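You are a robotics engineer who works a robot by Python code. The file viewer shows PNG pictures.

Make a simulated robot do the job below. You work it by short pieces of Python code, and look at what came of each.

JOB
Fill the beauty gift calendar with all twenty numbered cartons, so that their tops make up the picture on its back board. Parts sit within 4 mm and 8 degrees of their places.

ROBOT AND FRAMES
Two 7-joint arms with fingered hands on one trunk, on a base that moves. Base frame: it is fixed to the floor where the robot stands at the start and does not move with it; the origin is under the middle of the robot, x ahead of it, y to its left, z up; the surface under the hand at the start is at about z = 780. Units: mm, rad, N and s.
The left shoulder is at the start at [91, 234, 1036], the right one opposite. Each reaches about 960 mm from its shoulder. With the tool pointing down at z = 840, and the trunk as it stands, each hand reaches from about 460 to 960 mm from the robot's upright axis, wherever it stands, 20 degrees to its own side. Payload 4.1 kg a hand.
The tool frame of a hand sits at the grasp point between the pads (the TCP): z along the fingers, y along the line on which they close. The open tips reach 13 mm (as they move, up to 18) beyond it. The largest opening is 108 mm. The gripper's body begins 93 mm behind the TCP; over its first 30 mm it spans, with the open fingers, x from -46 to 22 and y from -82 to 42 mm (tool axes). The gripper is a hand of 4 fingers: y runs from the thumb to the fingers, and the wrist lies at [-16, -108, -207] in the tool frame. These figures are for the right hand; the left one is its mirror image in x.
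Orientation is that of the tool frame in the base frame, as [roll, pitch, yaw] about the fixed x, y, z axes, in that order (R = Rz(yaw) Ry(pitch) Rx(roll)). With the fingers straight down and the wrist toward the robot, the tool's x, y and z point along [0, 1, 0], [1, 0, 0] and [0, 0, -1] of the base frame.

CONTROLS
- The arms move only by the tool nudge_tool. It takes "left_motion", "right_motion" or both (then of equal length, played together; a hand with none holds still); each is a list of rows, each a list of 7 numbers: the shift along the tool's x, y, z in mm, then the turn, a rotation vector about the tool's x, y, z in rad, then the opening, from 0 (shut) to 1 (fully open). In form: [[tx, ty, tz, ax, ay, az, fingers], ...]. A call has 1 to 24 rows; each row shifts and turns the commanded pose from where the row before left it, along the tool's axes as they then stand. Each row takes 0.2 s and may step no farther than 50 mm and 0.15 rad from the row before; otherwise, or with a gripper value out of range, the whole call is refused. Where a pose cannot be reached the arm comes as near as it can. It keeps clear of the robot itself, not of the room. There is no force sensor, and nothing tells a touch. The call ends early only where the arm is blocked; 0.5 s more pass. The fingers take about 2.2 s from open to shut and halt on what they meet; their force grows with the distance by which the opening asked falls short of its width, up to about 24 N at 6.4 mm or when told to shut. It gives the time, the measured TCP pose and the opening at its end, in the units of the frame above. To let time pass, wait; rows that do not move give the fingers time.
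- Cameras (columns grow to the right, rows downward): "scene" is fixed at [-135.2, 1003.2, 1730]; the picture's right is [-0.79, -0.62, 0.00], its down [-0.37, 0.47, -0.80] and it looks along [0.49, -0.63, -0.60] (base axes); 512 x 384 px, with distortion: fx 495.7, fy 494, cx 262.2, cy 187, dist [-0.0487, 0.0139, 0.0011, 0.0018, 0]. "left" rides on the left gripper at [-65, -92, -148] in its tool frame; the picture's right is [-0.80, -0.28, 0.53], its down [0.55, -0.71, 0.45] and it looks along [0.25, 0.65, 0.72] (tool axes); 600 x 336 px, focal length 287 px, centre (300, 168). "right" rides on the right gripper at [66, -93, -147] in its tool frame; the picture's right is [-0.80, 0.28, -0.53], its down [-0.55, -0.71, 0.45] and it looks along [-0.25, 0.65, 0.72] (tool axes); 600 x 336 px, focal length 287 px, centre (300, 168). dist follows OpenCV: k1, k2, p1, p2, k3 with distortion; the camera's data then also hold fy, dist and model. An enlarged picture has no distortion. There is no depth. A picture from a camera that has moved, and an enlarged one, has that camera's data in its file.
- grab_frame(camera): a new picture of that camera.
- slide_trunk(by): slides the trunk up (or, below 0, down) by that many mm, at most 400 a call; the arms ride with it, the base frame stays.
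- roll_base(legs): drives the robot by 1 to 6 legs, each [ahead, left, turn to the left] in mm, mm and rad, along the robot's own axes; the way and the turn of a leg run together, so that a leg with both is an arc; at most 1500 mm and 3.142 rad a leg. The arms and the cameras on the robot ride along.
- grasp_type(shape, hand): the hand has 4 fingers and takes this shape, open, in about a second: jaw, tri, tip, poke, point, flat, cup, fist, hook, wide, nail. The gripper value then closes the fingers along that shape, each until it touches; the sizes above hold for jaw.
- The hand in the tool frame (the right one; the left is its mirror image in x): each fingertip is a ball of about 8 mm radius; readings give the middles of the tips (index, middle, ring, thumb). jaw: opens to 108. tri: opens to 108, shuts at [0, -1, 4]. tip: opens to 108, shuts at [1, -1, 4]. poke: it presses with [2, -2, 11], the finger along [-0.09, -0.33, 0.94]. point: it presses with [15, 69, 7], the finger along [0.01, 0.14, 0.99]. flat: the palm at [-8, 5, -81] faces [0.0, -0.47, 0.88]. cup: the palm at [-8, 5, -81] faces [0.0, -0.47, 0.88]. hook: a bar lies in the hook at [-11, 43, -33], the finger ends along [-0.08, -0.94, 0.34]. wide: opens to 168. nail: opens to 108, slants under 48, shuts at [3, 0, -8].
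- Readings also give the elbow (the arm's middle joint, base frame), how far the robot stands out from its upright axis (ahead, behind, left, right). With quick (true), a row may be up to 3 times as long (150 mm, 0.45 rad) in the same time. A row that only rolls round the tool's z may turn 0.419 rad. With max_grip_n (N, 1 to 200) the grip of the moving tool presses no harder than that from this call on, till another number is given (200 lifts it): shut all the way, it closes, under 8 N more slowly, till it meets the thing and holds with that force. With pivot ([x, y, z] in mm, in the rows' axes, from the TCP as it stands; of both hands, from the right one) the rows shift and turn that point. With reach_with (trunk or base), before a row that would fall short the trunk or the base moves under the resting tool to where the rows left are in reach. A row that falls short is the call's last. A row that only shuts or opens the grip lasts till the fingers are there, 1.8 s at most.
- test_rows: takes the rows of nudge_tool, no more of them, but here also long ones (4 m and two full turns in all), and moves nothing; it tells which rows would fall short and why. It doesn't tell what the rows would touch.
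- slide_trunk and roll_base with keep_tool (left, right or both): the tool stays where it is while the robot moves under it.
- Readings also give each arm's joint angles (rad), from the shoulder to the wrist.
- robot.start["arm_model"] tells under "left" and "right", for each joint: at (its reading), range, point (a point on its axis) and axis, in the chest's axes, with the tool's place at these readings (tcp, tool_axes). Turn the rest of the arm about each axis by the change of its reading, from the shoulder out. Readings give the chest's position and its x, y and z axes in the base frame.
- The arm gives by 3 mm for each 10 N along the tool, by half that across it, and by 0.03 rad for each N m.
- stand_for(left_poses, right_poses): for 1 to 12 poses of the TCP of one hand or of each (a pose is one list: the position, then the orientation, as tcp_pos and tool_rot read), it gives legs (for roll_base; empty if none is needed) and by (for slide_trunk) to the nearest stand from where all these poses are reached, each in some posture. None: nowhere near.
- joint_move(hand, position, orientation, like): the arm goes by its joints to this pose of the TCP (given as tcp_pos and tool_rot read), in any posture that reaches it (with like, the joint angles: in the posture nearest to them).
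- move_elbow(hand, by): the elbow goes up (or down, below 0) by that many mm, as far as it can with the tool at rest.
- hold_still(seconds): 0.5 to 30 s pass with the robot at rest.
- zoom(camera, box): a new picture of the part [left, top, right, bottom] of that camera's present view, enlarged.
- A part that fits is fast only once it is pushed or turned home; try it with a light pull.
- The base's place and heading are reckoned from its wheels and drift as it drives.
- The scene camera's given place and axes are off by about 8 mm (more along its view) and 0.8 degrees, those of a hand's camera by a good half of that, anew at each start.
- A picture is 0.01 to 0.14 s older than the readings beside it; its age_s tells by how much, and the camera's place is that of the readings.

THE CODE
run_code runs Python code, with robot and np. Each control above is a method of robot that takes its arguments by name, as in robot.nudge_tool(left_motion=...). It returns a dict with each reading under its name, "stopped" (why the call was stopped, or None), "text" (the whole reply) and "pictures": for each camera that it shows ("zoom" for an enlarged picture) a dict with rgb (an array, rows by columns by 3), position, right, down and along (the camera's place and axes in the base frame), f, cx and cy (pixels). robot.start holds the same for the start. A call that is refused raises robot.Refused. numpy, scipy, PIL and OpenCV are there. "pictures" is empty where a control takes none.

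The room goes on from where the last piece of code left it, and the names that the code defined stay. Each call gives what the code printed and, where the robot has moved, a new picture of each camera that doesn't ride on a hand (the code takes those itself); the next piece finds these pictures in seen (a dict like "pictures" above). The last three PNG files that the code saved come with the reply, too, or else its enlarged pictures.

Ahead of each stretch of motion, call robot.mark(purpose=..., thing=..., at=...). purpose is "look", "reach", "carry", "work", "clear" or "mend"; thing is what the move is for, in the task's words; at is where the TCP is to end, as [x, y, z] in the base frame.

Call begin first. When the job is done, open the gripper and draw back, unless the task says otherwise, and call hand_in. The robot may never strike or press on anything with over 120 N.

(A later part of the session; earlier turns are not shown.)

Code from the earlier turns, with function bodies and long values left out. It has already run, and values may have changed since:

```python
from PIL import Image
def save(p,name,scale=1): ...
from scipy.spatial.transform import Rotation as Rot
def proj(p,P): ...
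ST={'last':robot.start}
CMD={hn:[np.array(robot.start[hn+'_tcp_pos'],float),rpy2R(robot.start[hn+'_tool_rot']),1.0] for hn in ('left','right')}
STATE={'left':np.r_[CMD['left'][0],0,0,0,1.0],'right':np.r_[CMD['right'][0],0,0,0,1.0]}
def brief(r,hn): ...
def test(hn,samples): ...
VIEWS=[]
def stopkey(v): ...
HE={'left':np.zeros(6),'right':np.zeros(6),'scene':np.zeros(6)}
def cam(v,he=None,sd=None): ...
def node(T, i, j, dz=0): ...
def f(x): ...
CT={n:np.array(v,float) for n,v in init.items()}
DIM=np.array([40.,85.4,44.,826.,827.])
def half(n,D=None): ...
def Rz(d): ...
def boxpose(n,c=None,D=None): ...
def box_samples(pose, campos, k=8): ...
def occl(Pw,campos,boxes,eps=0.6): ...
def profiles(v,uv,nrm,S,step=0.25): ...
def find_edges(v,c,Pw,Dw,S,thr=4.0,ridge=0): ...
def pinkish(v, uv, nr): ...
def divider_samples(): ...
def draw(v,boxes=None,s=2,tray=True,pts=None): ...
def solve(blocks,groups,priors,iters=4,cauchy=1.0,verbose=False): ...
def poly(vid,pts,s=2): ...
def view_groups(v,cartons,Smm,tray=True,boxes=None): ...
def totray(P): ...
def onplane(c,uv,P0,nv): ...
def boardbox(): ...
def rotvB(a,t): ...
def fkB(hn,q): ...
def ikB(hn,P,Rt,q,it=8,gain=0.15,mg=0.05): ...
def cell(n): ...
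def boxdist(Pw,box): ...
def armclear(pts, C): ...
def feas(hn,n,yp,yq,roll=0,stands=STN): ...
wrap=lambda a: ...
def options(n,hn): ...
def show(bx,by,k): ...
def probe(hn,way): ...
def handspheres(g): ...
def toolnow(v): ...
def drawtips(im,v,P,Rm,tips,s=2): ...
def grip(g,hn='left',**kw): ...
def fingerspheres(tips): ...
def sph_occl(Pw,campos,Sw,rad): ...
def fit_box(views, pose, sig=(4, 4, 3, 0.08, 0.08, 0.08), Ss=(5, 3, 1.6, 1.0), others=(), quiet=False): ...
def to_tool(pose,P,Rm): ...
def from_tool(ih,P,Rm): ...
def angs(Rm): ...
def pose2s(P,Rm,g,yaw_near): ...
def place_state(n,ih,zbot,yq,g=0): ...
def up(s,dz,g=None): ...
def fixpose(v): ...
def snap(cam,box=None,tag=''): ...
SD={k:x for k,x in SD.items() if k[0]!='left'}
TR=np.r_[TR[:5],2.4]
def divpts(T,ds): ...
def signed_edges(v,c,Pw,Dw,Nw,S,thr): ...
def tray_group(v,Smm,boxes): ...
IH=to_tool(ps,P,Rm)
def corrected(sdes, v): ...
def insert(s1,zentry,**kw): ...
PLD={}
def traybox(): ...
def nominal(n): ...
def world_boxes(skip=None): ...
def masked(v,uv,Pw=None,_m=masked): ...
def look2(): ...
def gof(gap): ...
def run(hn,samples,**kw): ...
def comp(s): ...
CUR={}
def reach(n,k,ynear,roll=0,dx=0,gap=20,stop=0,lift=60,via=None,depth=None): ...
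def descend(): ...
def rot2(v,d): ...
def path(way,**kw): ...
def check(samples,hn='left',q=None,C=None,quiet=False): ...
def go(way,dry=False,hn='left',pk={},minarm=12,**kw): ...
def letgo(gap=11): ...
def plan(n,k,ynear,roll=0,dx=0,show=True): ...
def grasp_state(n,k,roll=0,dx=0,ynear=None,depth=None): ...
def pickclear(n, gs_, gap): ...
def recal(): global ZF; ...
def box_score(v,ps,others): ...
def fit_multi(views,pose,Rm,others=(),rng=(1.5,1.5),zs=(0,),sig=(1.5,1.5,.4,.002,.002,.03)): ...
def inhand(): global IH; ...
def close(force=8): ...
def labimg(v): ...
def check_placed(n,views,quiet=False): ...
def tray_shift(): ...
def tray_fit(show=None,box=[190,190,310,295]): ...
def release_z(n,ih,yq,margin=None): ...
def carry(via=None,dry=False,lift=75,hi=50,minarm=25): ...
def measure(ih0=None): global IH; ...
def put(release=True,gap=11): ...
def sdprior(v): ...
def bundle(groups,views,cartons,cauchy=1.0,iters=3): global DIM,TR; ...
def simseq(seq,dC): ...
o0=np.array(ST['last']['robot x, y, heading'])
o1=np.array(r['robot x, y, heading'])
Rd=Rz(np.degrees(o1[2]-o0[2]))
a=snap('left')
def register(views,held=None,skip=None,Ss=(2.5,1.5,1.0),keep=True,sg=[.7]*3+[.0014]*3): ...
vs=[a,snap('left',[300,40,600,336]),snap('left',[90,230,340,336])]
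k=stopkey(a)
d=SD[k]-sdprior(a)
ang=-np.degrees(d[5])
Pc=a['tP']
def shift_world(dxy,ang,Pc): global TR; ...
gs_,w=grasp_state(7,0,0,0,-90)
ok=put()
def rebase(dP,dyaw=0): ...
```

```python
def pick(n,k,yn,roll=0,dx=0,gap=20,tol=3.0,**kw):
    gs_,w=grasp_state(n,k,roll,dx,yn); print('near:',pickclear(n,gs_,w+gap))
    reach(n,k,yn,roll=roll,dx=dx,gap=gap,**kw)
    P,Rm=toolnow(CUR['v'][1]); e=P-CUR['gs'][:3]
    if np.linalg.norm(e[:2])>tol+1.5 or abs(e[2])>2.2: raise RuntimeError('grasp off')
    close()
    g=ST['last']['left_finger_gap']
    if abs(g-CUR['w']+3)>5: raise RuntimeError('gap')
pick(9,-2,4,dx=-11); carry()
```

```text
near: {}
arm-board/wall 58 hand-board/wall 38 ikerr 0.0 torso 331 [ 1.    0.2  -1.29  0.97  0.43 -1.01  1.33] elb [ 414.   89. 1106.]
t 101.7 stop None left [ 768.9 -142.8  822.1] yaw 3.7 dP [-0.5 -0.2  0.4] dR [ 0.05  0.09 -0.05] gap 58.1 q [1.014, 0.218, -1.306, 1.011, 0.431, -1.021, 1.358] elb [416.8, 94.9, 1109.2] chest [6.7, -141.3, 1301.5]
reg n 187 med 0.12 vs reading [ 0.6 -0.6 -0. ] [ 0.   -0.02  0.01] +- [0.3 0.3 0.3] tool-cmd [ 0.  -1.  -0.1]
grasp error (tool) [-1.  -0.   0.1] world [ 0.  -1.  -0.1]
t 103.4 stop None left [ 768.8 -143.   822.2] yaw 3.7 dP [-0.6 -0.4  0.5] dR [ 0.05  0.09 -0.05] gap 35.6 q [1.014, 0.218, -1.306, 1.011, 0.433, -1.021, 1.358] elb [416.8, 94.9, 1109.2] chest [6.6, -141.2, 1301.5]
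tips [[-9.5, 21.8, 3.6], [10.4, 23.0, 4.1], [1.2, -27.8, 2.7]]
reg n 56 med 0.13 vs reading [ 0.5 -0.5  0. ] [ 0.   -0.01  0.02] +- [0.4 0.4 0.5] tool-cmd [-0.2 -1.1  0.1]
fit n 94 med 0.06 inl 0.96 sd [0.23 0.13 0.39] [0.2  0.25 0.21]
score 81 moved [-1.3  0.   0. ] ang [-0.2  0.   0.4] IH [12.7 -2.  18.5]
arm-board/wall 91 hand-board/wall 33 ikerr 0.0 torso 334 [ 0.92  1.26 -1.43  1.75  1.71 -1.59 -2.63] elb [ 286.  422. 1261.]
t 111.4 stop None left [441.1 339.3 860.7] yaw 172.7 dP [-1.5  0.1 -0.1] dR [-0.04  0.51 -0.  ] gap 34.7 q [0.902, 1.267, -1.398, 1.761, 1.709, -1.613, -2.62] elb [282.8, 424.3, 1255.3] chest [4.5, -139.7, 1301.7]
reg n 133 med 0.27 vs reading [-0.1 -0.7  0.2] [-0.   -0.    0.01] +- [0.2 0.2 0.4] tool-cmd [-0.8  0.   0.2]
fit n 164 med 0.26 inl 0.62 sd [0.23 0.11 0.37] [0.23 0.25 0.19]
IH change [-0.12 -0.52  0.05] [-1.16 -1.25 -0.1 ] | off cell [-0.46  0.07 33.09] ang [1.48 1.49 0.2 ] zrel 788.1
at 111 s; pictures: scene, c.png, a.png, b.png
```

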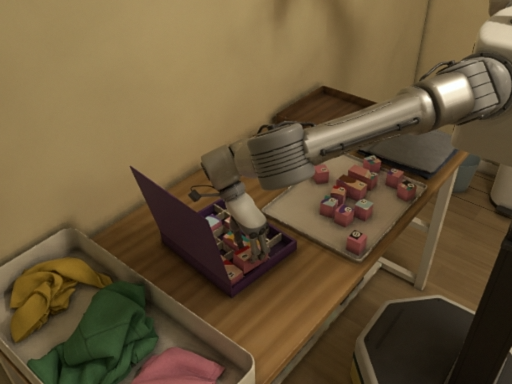

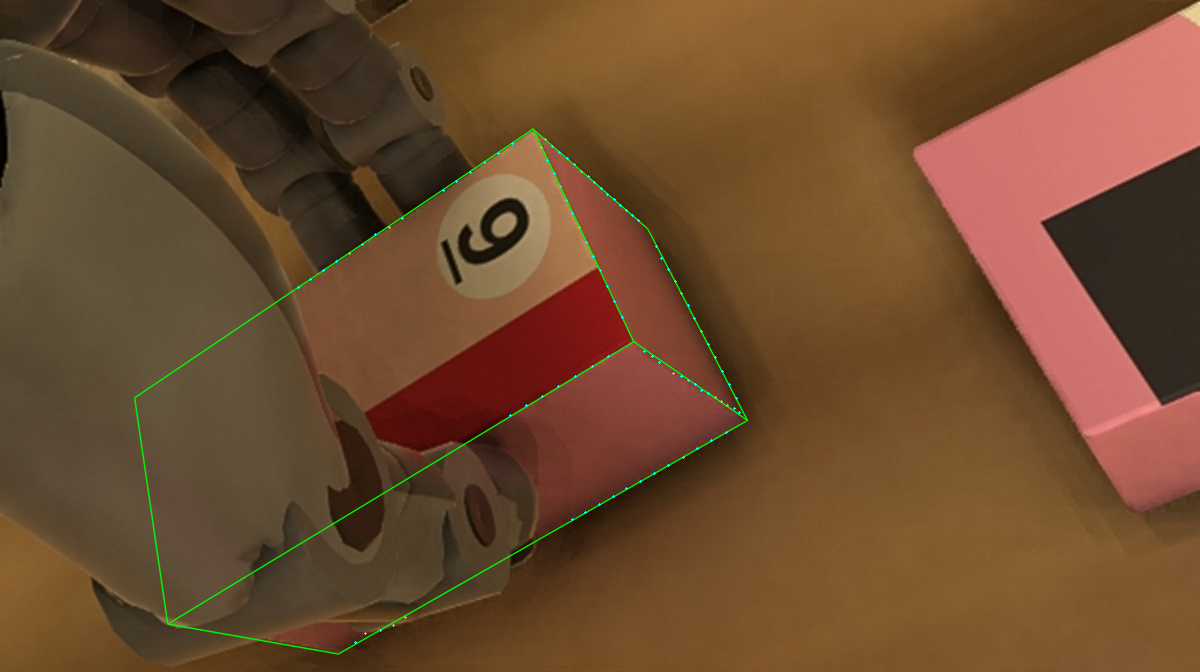

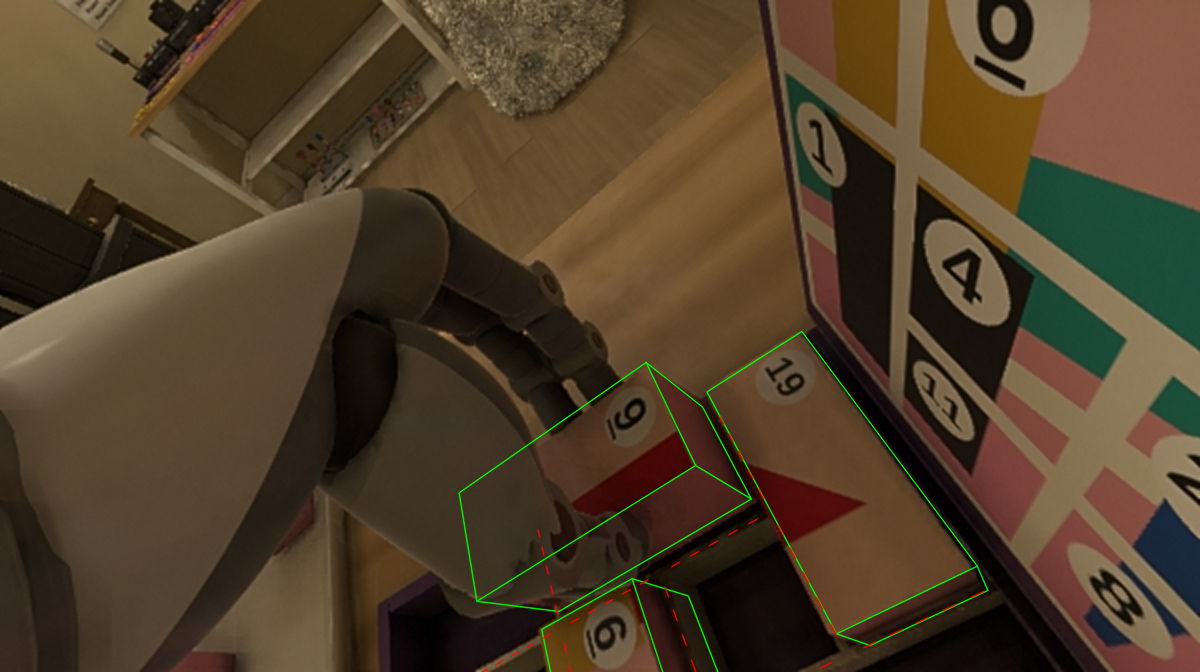

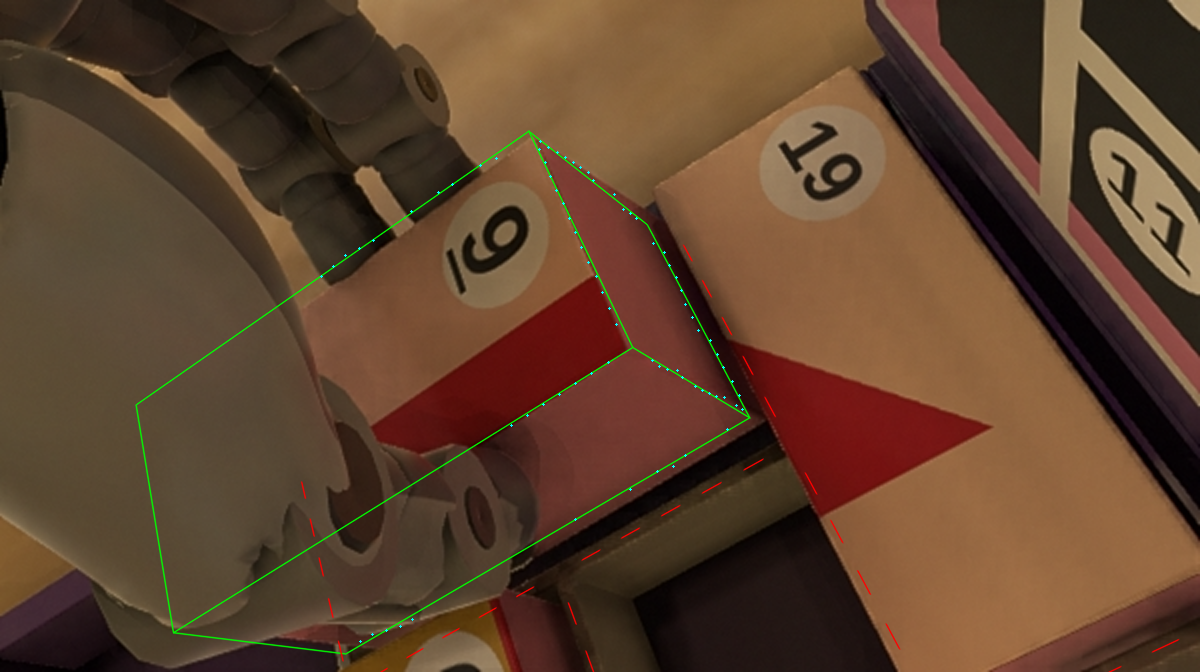

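```python
def fit_held(views,ih,others,wide=True):
    P,Rm=toolnow(views[0]); piv=np.array([0,-2,3.5]); best=None
    starts=[(0,0)]+([(ax,ay) for ax in (-4,-2,0,2,4) for ay in (-5,-2.5,0,2.5,5) if (ax,ay)!=(0,0)] if wide else [])
    for ax,ay in starts:
        D=Rot.from_rotvec(np.radians([ax,ay,0])).as_matrix(); ih2=(piv+D@(ih[0]-piv),D@ih[1],ih[2])
        ps=fit_box(views,from_tool(ih2,P,Rm),sig=(1,1,.8,.02,.02,.02),Ss=(1.5,1.0,.7),others=others,quiet=True)
        sc=sum(box_score(v,ps,others) for v in views)
        if best is None or sc>best[0]: best=(sc,ps,(ax,ay))
    ps=fit_box(views,best[1],sig=(1,1,.8,.02,.02,.02),Ss=(.8,.6),others=others); print('best start',best[2],'score %.0f'%best[0])
    return ps
def measure(ih0=None,wide=None):
    global IH
    if ih0 is not None: IH=ih0
    n=CUR['n']; a,b=look2(); vs=[a,b,snap('left',[300,40,600,336]),snap('left',[90,230,340,336])]
    register(vs,held=IH,skip=n); P,Rm=toolnow(b); oth=list(PLD.values())
    ps=fit_held([b],IH,oth,False); frac=box_score(b,ps,oth)/max(1,len(b['used']))
    if wide or frac<.74: ps=fit_held([b],IH,oth,True); frac=box_score(b,ps,oth)/max(1,len(b['used']))
    ih=to_tool(ps,P,Rm); CUR['frac']=frac; CUR['zrel']=release_z(n,ih,CUR['yq'])
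    CUR['off']=(ps[0]-nominal(n)[0])@Rz(TR[2]); CUR['ang']=angs(ps[1])-[0,0,TR[2]]
    print('frac %.2f IH change'%frac,(ih[0]-IH[0]).round(2),np.degrees(Rot.from_matrix(ih[1]@IH[1].T).as_rotvec()).round(2),'| off cell',CUR['off'].round(2),'ang',CUR['ang'].round(2),'zrel %.1f'%CUR['zrel'])
    CUR['IH0']=IH; IH=ih; CUR['v']=(a,b); CUR['vs']=vs
    Image.fromarray(draw(a,[ps]+list(PLD.values()))).save('a.png');Image.fromarray(draw(b,[ps],pts=b['used'])).save('b.png')
print(ST['last']['left_fingertips'])
measure(CUR['IH0'],wide=True)
```

```text
[[-9.7, 23.8, 4.5], [10.1, 22.6, 4.9], [26.6, -5.3, -71.3], [1.2, -27.8, 2.7]]
reg n 130 med 0.26 vs reading [-0.2 -0.6  0.2] [-0.01 -0.    0.01] +- [0.2 0.2 0.4] tool-cmd [-0.8  0.1  0.1]
fit n 76 med 0.19 inl 0.72 sd [0.34 0.16 0.57] [0.28 0.39 0.25]
best start (0, 0) score 36
fit n 94 med 0.09 inl 0.93 sd [0.28 0.12 0.46] [0.22 0.29 0.24]
best start (2, -5) score 73
frac 0.80 IH change [-1.79 -1.24  1.86] [ 1.97 -5.16  0.81] | off cell [ 0.25  1.76 31.24] ang [ 4.94 -2.14 -0.8 ] zrel 788.1
at 111 s; pictures: a.png, b.png
```

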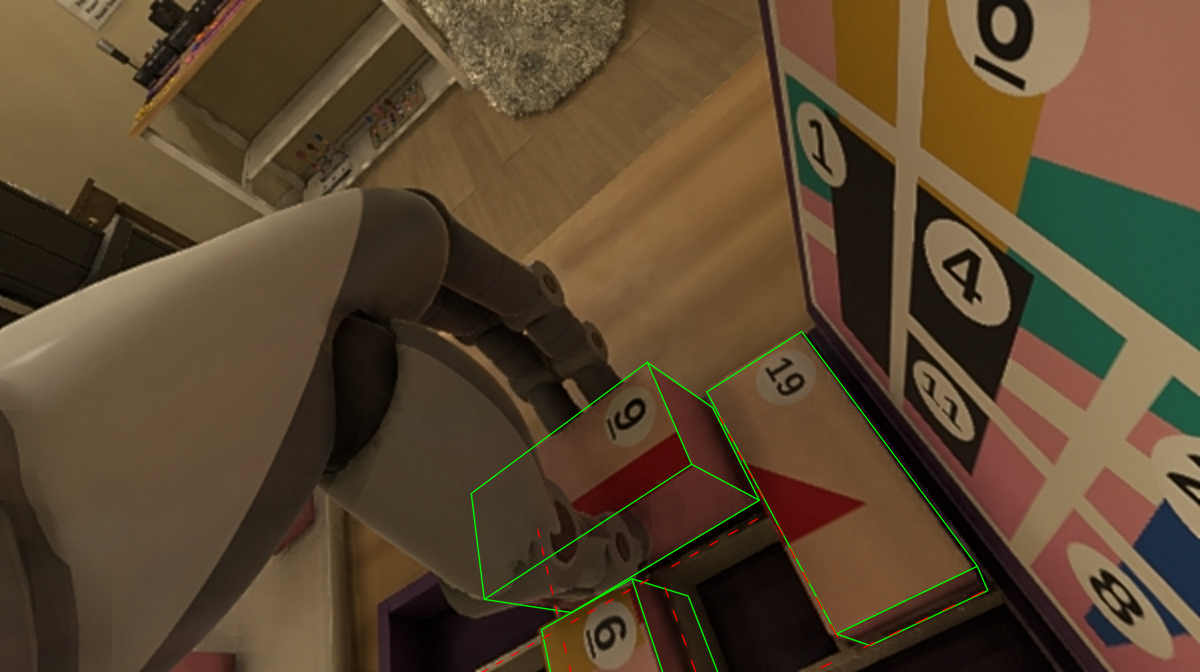

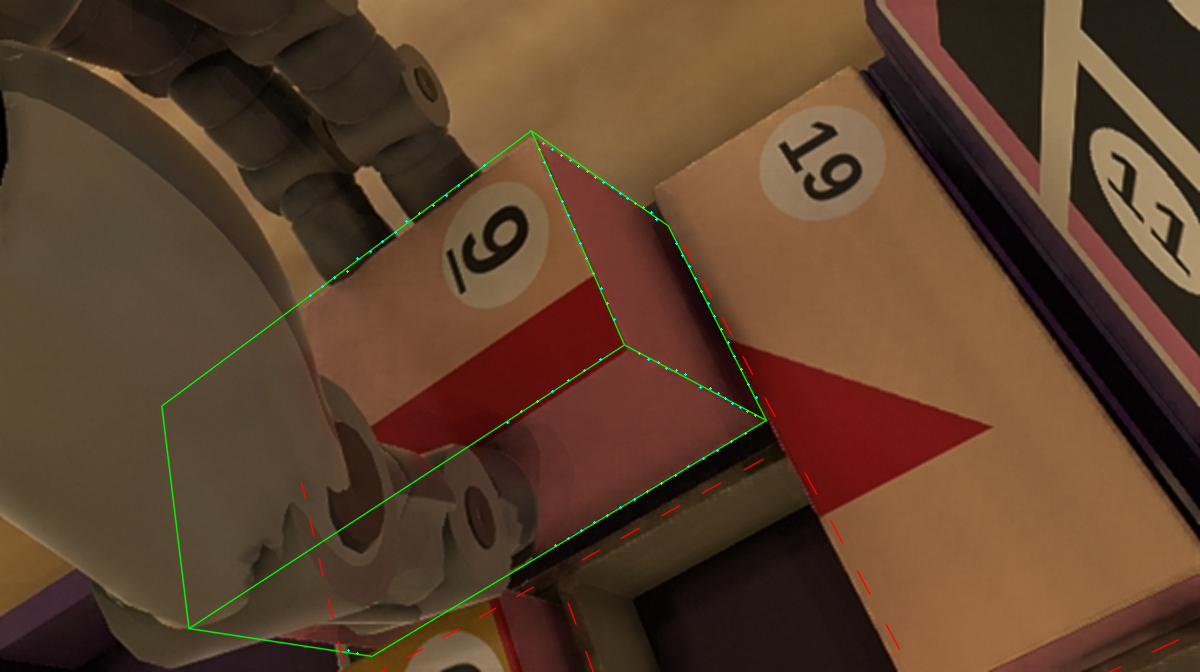

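```python
def bright(im,g=.6): return (255*(im/255.)**g).astype(np.uint8)
ps=from_tool(IH,*toolnow(CUR['v'][1]))
v=snap('left',[310,170,400,265]); Image.fromarray(bright(draw(v,[ps],tray=False))).save('a.png')
sz=snap('scene',[210,222,296,287]); Image.fromarray(bright(draw(sz,[ps],tray=False))).save('b.png')
```

```text
at 111 s; pictures: a.png, b.png
```

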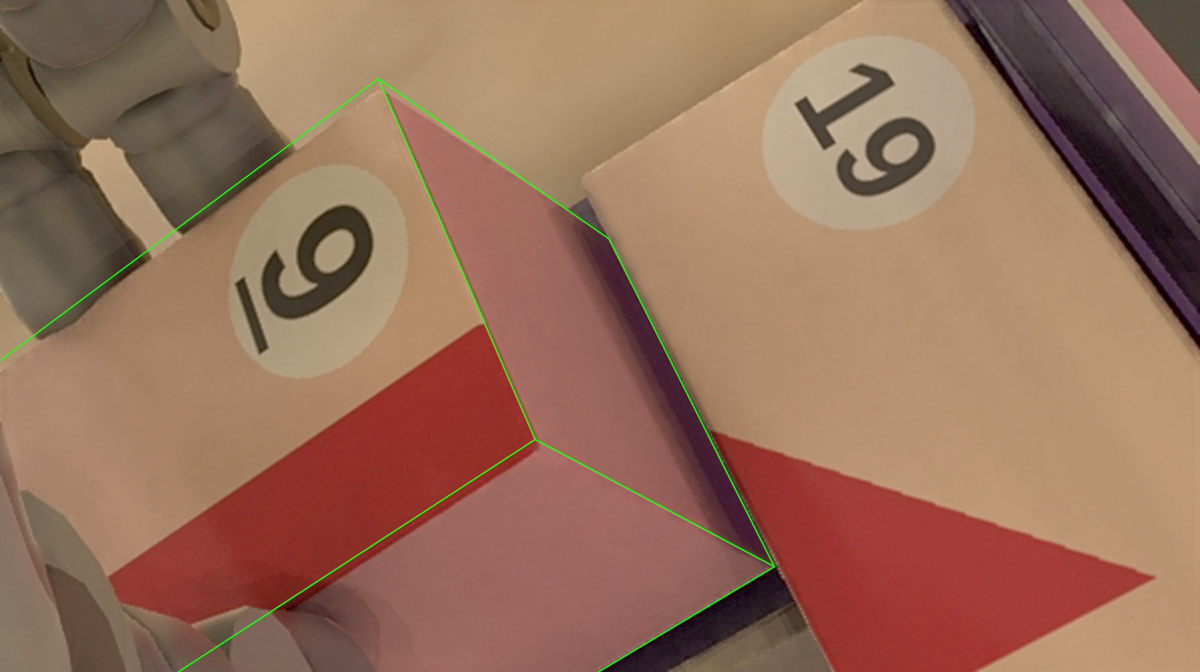

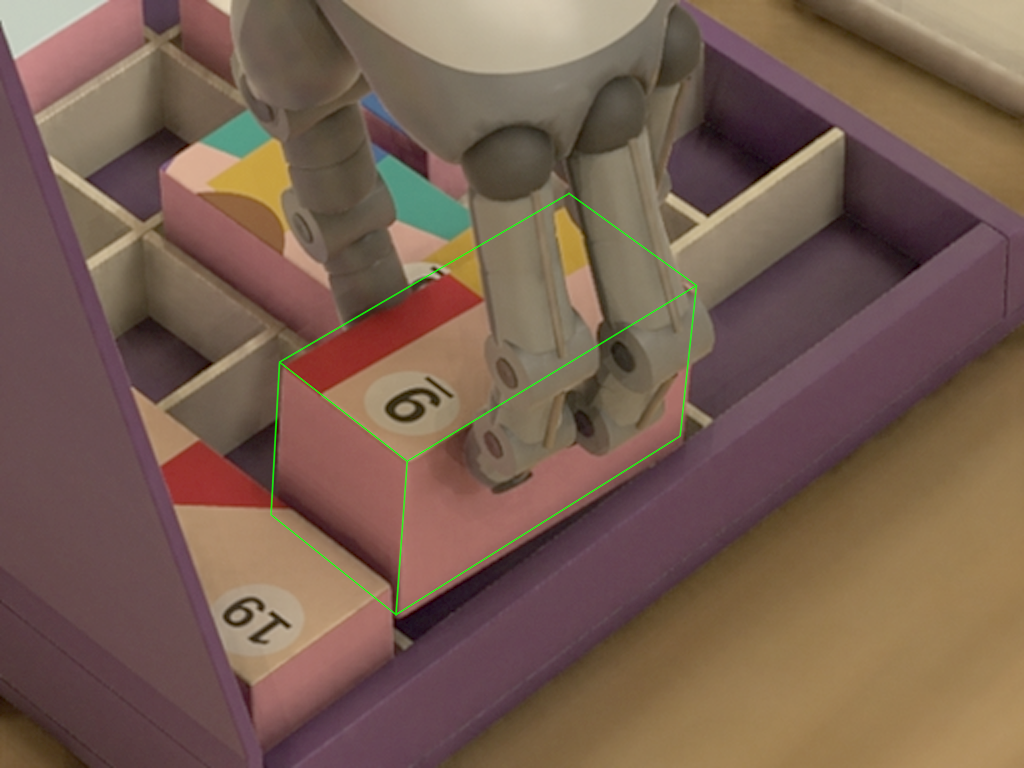

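```python
_masked=masked
def masked(v,uv,Pw=None):
    m=_masked(v,uv,Pw)
    if v['cam']=='scene' and 'hand' in v and Pw is not None:
        P,Rm,tips=v['hand']; S=np.vstack([fingerspheres(tips),handspheres(.4)[7:]]); m|=sph_occl(Pw,cam(v)['position'],P+S[:,:3]@Rm.T,S[:,3]+1)
    return m
def scene_of(P,vtool):
    u=proj(cam(dict(robot.start['pictures']['scene'],cam='scene')),P); v=snap('scene',[int(u[0]-43),int(u[1]-32),int(u[0]+43),int(u[1]+33)])
    v['hand']=(*toolnow(vtool),vtool['tips']); return v
b=CUR['v'][1]; sz=scene_of(ps[0],b); oth=list(PLD.values())+[boardbox()]
poly(b['id'],[(630,200),(670,200),(790,430),(735,425)])
ps=fit_held([b,sz],CUR['IH0'],oth,True); ih=to_tool(ps,*toolnow(b))
print((ih[0]-CUR['IH0'][0]).round(2),'off',((ps[0]-nominal(9)[0])@Rz(TR[2])).round(2),(angs(ps[1])-[0,0,TR[2]]))
Image.fromarray(bright(draw(v,[ps],tray=False))).save('a.png');Image.fromarray(bright(draw(sz,[ps],tray=False,pts=sz['used']))).save('b.png')
```

```text
fit n 167 med 0.15 inl 0.77 sd [0.08 0.11 0.16] [0.22 0.25 0.17]
best start (2, -5) score 111
[-1.25 -0.9   2.7 ] off [-0.11  1.23 30.41] [ 4.43  -2.2   -0.557]
at 111 s; pictures: a.png, b.png
```

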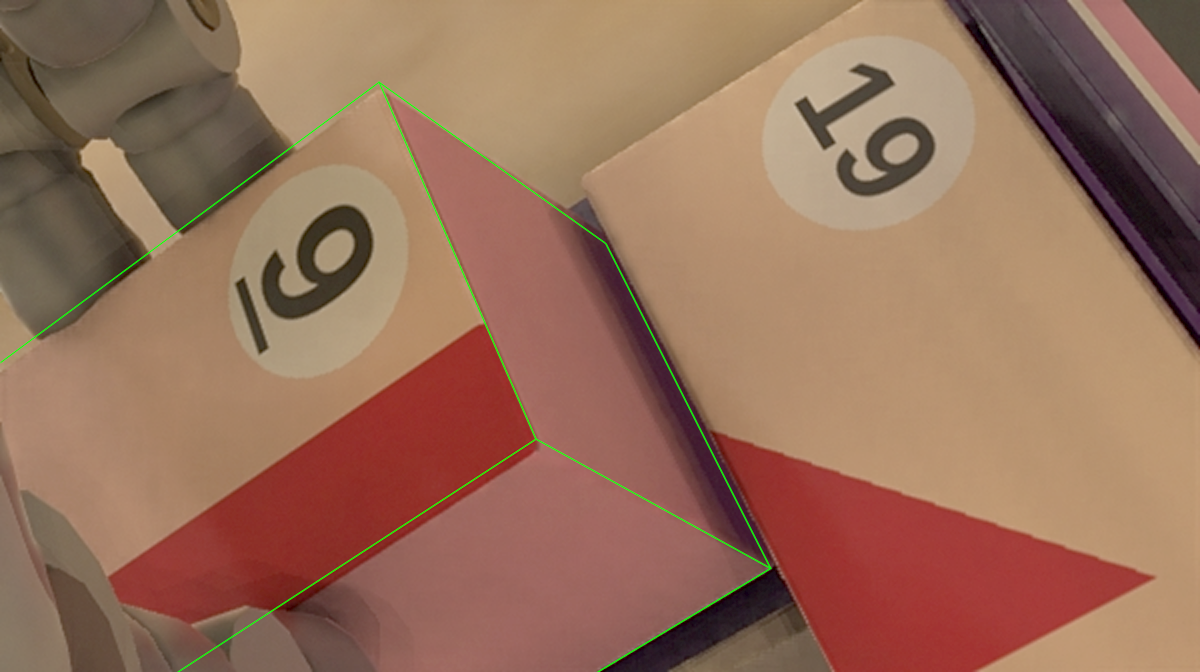

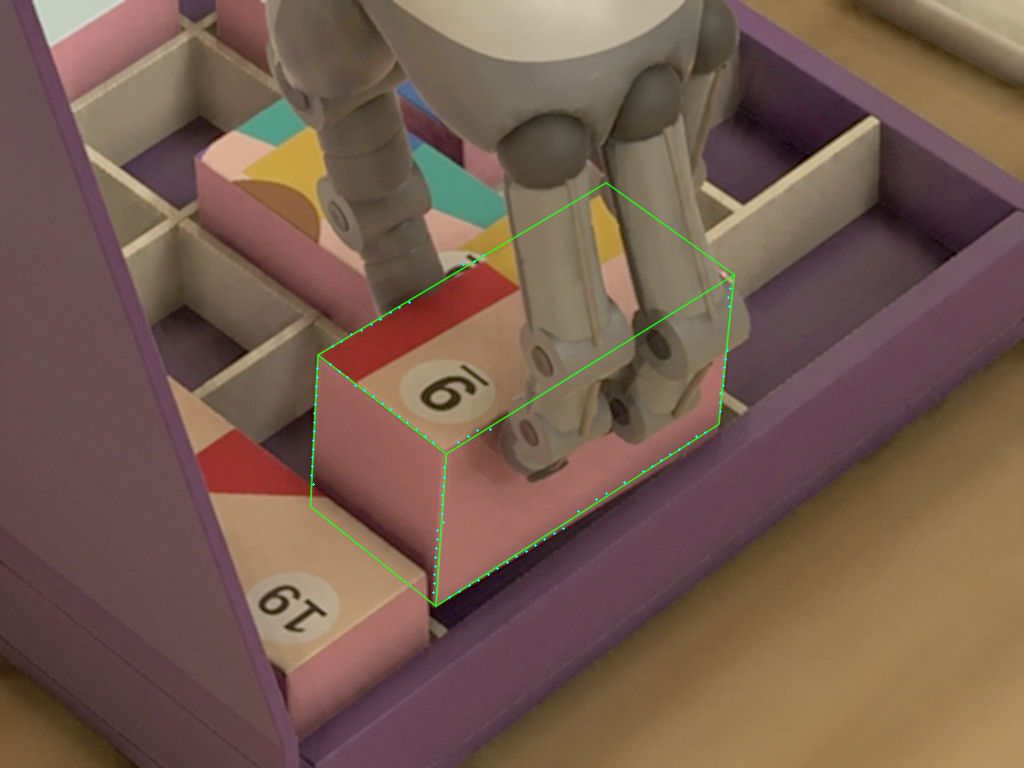

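```python
IH=ih
def put(release=True,gap=11):
    n=CUR['n']; yq=CUR['yq']; zr=CUR['zrel']=release_z(n,IH,yq)
    s1=corrected(place_state(n,IH,zr,yq),CUR['v'][1]); s0=STATE['left']
    zb=from_tool(IH,*toolnow(CUR['v'][1]))[0][2]-DIM[2]/2; zentry=s1[2]+max(zb-1.5,TR[4]+4)-zr
    sm=[np.r_[s1[:2],zentry,s1[3:]]]; dzs=zentry-s1[2]; m=max(3,int(np.ceil(dzs/6)))
    if np.abs(s1[3:6]-s0[3:6]).max()>2 or np.abs(s1[:2]-s0[:2]).max()>2.5: sm.append(np.r_[s1[:2],zentry-1,s1[3:]])
    sm+=[np.r_[s1[:2],zentry-dzs*k/m,s1[3:]] for k in range(1,m+1)]
    check(sm); assert ST['chk'][0]>15
    run('left',sm)
    a,b=look2(); register([a,b,snap('left',[90,230,340,336])],held=IH,skip=n); P,Rm=toolnow(b)
    ps=fit_box([b],from_tool(IH,P,Rm),sig=(.7,1,1.5,.012,.012,.015),Ss=(2,1,.7),others=[traybox()]+list(PLD.values())); ih=to_tool(ps,P,Rm)
    sc=box_score(b,ps,[traybox()]+list(PLD.values()))
    r=np.linalg.norm(ih[0]-IH[0]); print('in cell: score %.0f IH change'%sc,(ih[0]-IH[0]).round(2),'off',((ps[0]-nominal(n)[0])@Rz(TR[2])).round(2))
    Image.fromarray(bright(draw(b,[ps],tray=False),.75)).save('a.png')
    if r>1.8 or P[2]-CMD['left'][0][2]>3.2 or sc<15 or not release: print('NOT RELEASED'); return False
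    letgo(gap); return True
ok=put()
```

```text
arm-board/wall 68 hand-board/wall 12 ikerr 0.0 torso 412 [ 0.86  1.2  -1.4   1.61  1.75 -1.59 -2.75] elb [ 291.  414. 1234.]
t 113.5 stop None left [442.7 340.4 832.5] yaw 173.1 dP [-0.5  0.8  2.4] dR [-0.28  0.11  0.05] gap 34.8 q [0.86, 1.215, -1.384, 1.637, 1.747, -1.595, -2.744] elb [285.1, 418.1, 1236.4] chest [4.5, -140.0, 1301.7]
reg n 55 med 0.25 vs reading [ 0.5 -0.6 -0.3] [ 0.03 -0.02 -0.02] +- [0.3 0.4 0.5] tool-cmd [-0.1  0.3  2.6]
fit n 50 med 0.07 inl 0.92 sd [0.56 0.28 0.65] [0.45 0.42 0.33]
in cell: score 42 IH change [ 0.19 -0.22  0.43] off [1.06 0.04 2.69]
t 115.0 stop None left [441.5 340.4 831.2] yaw 173.2 dP [-1.7  0.8  1.1] dR [-0.22  0.1   0.16] gap 50.2 q [0.859, 1.213, -1.384, 1.635, 1.745, -1.595, -2.744] elb [285.1, 418.1, 1236.4] chest [4.8, -139.8, 1301.7]
reg n 26 med 0.28 vs reading [ 0.3 -0.2 -0.1] [ 0.   -0.    0.01] +- [0.5 0.6 0.5] tool-cmd [-0.8  0.8  1.6]
carton 9 score 38 off cell [-1.23 -0.68  0.44] ang [ 0.    0.03 -1.16]
at 115 s; pictures: scene, a.png, b.png
```

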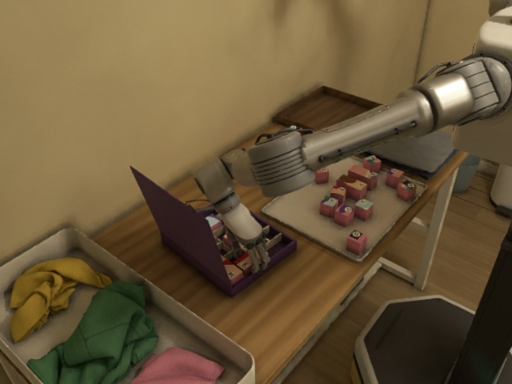

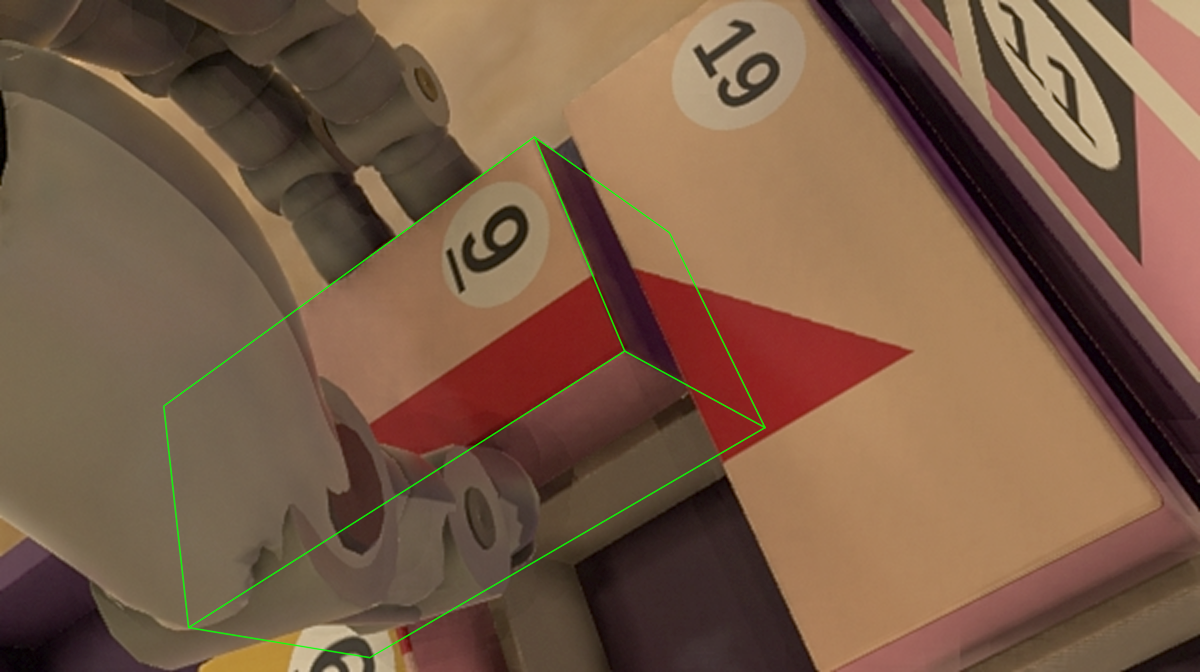

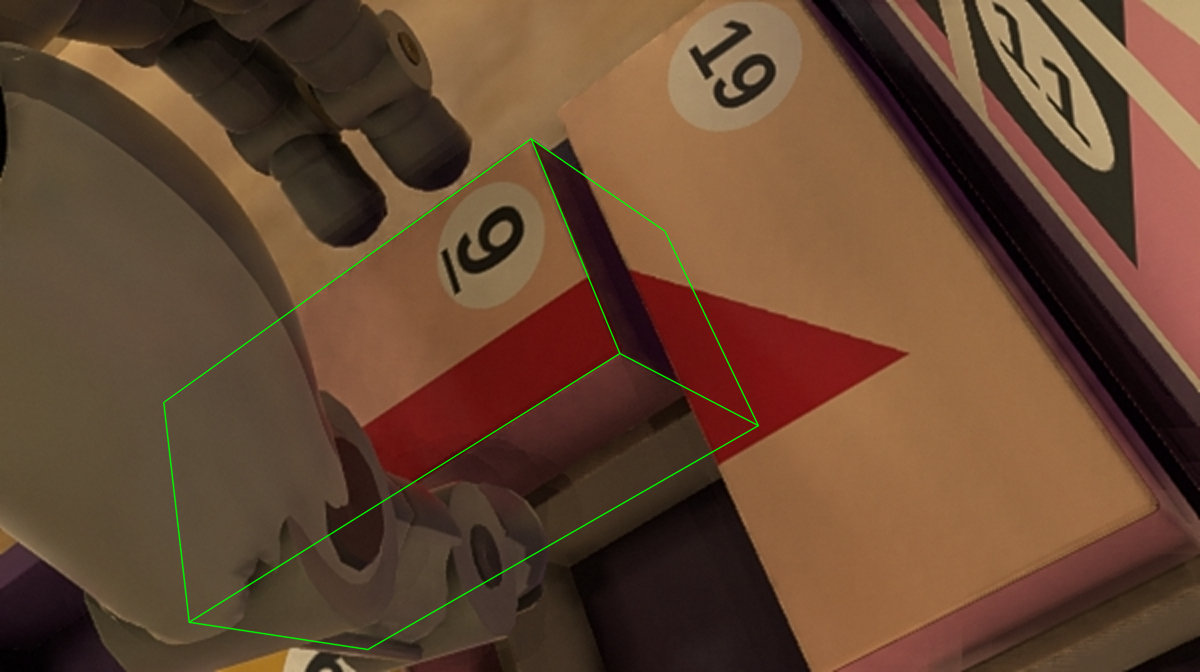

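```python
plan(8,-2,-107)
pick(8,-2,-107,dx=-1); carry()
```

```text
8 pick -107 place -187 | arm-board/wall 81 hand-board/wall 25 ikerr 0.0 torso 360 [ 1.03  0.87 -1.41  1.44  1.75 -1.68 -2.51] elb [ 384.  317. 1204.]
    every row is in reach
near: {}
arm-board/wall 70 hand-board/wall 14 ikerr 0.0 torso 360 [ 1.07  0.52 -1.34  1.34  1.81 -0.91 -1.09] elb [ 428.  198. 1162.]
t 119.6 stop None left [ 604.2 -124.9  822.4] yaw -107.1 dP [-1.2 -0.3  0.7] dR [ 0.19  0.12 -0.18] gap 107.6 q [1.084, 0.527, -1.353, 1.374, 1.806, -0.906, -1.068] elb [425.6, 202.8, 1164.7] chest [6.3, -140.3, 1301.4]
reg n 355 med 0.20 vs reading [ 0.7 -0.9 -0.2] [-0.02 -0.01  0.01] +- [0.2 0.3 0.3] tool-cmd [-0.2 -0.6  0.5]
grasp error (tool) [-0.   0.7 -0.5] world [-0.2 -0.6  0.5]
t 121.1 stop None left [ 604.1 -124.9  822.3] yaw -107.1 dP [-1.3 -0.3  0.6] dR [ 0.19  0.12 -0.18] gap 91.6 q [1.084, 0.527, -1.353, 1.372, 1.806, -0.908, -1.068] elb [425.6, 202.8, 1164.7] chest [6.3, -140.2, 1301.4]
tips [[-9.3, 55.8, 7.0], [8.3, 48.4, 3.3], [6.3, -49.1, 2.9]]
reg n 201 med 0.23 vs reading [ 0.7 -0.7 -0. ] [-0.01 -0.01  0.01] +- [0.3 0.3 0.4] tool-cmd [-0.3 -0.5  0.5]
fit n 118 med 0.03 inl 0.97 sd [0.07 0.18 0.3 ] [0.23 0.16 0.12]
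score 108 moved [-0.7 -0.3  0.2] ang [-0.  -0.   0.2] IH [ 1.2  0.5 18.7]
Traceback (most recent call last):
  File "code57", line 3, in <module>
    pick(8,-2,-107,dx=-1); carry()
    ~~~~^^^^^^^^^^^^^^^^^
  File "code52", line 9, in pick
    if abs(g-CUR['w']+3)>5: raise RuntimeError('gap')
                            ^^^^^^^^^^^^^^^^^^^^^^^^^
RuntimeError: gap
at 121 s; pictures: scene, a.png, c.png
```

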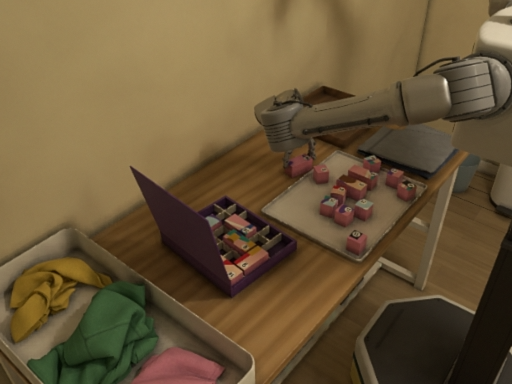

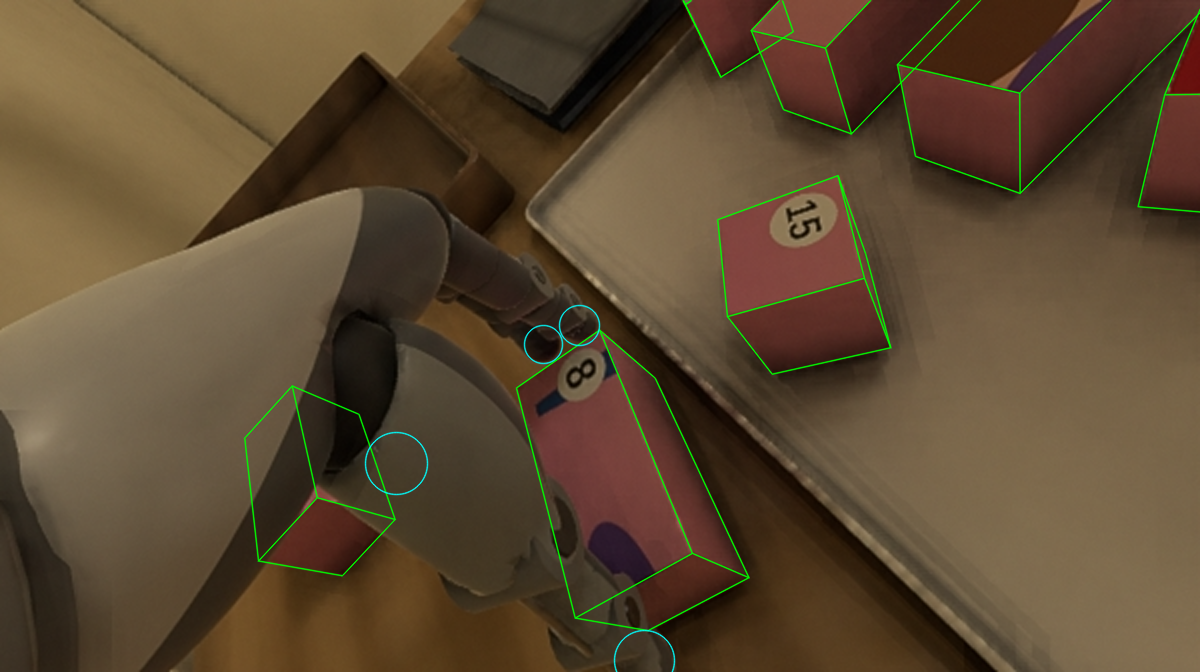

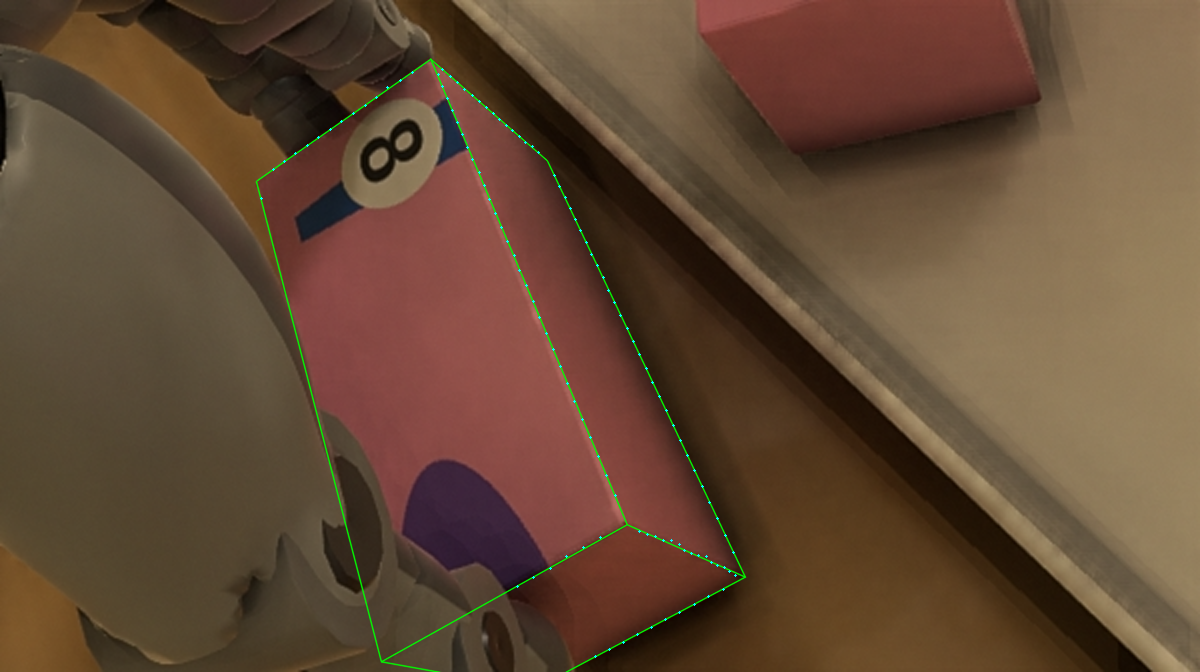

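```python
s=STATE['left'].copy(); run('left',[s,s,s],max_grip_n=8); print(ST['last']['left_fingertips'])
v=snap('left',[240,130,340,190]); Image.fromarray(bright(draw(v,[],tray=False))).save('a.png')
save(scene_of(boxpose(8)[0]+[0,0,20],v),'b.png',2)
```

```text
t 122.2 stop None left [ 604.1 -125.   822.3] yaw -107.1 dP [-1.3 -0.4  0.6] dR [ 0.19  0.12 -0.18] gap 88.3 q [1.084, 0.527, -1.353, 1.372, 1.806, -0.906, -1.068] elb [425.6, 202.8, 1164.7] chest [6.4, -140.3, 1301.4]
[[-8.8, 52.6, 6.0], [8.3, 48.4, 3.3], [26.6, -4.6, -70.3], [4.9, -49.0, 2.9]]
at 122 s; pictures: scene, a.png, b.png
```

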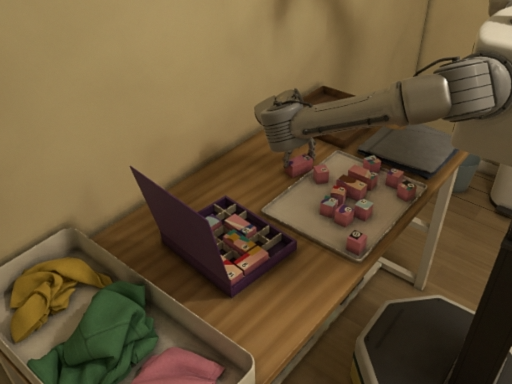

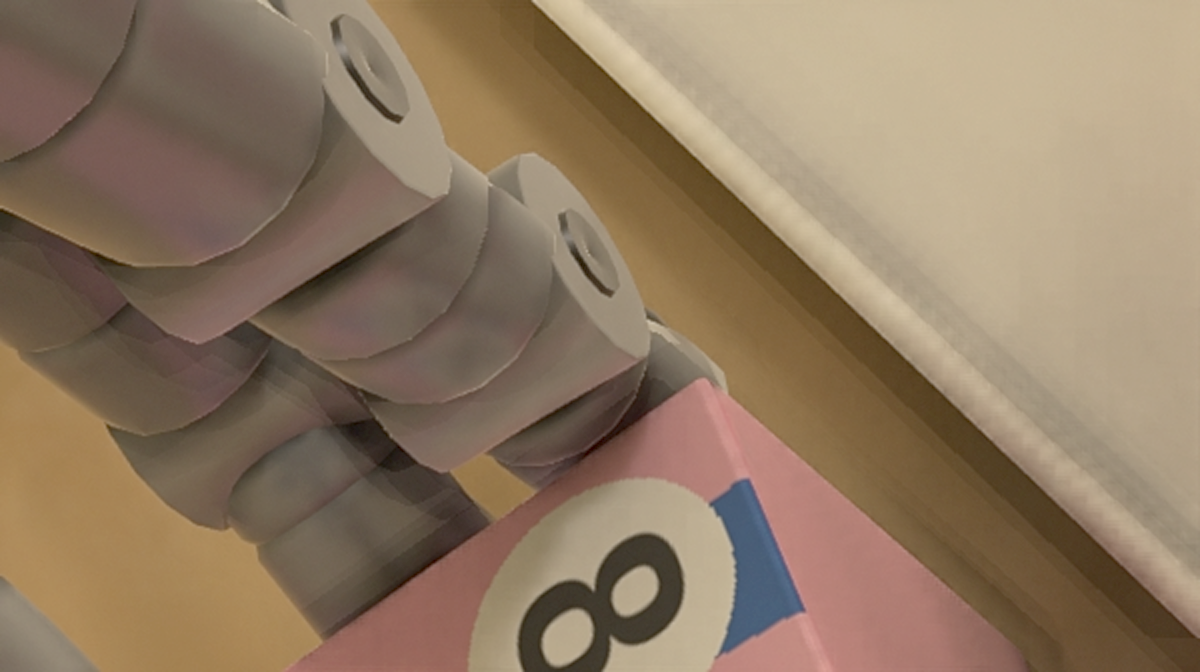

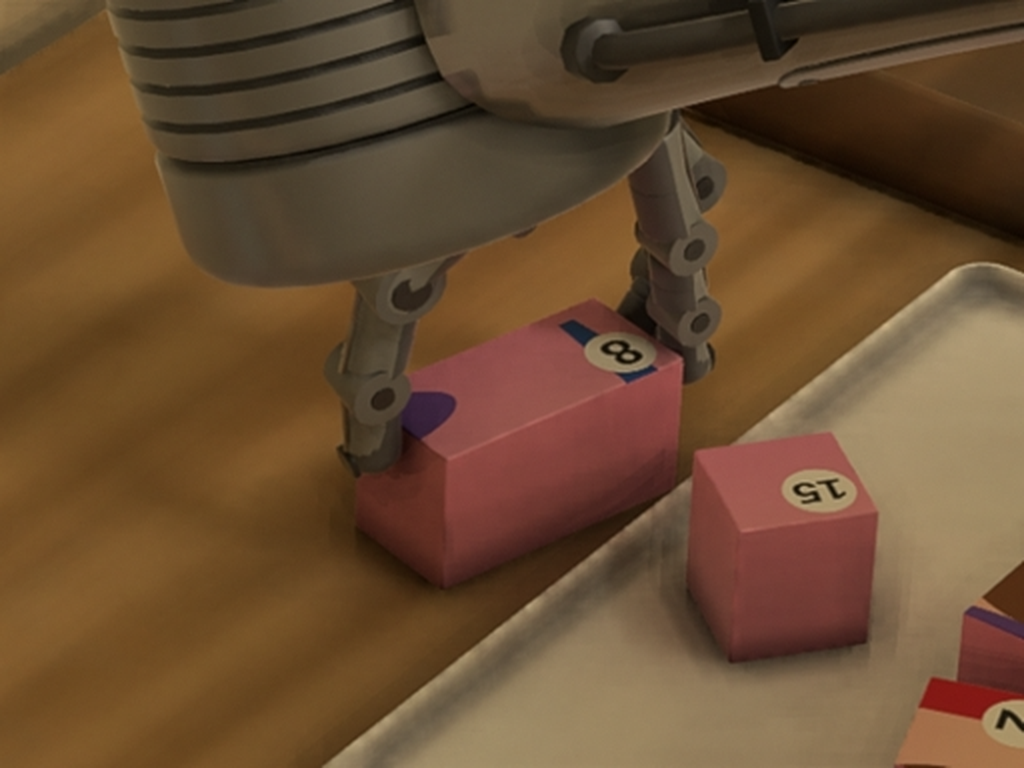

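```python
run('left',[s,s,s],max_grip_n=10); print(ST['last']['left_fingertips'])
```

```text
t 123.3 stop None left [ 604.1 -125.   822.2] yaw -107.1 dP [-1.3 -0.4  0.5] dR [ 0.19  0.12 -0.18] gap 86.0 q [1.084, 0.527, -1.353, 1.372, 1.806, -0.906, -1.068] elb [425.6, 202.8, 1164.7] chest [6.4, -140.2, 1301.4]
[[-9.2, 51.1, 6.9], [8.3, 48.4, 3.3], [26.6, -4.6, -70.3], [4.9, -49.0, 2.9]]
at 123 s; pictures: scene
```

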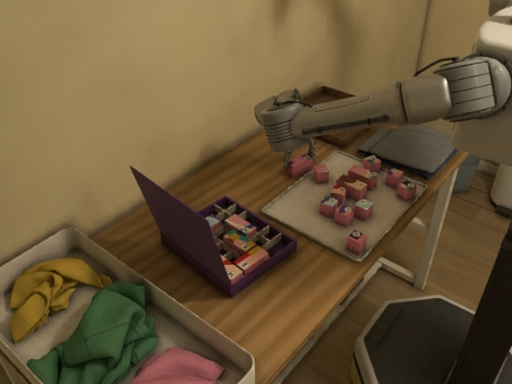

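```python
run('left',[s,s],max_grip_n=10); inhand()
```

```text
t 124.2 stop None left [ 604.1 -124.9  822.2] yaw -107.1 dP [-1.3 -0.3  0.5] dR [ 0.19  0.12 -0.18] gap 86.0 q [1.084, 0.527, -1.353, 1.372, 1.806, -0.906, -1.068] elb [425.6, 202.8, 1164.7] chest [6.4, -140.2, 1301.4]
tips [[-9.2, 51.1, 6.9], [8.3, 48.4, 3.3], [4.9, -49.0, 2.9]]
reg n 203 med 0.23 vs reading [ 0.7 -0.8 -0. ] [-0.01 -0.01  0.01] +- [0.3 0.3 0.4] tool-cmd [-0.3 -0.5  0.3]
fit n 115 med 0.04 inl 0.94 sd [0.07 0.19 0.31] [0.22 0.17 0.12]
score 104 moved [-0.9 -1.5 -0. ] ang [0.1 0.1 0.7] IH [ 1.4  1.6 18.7]
at 124 s; pictures: scene, c.png
```

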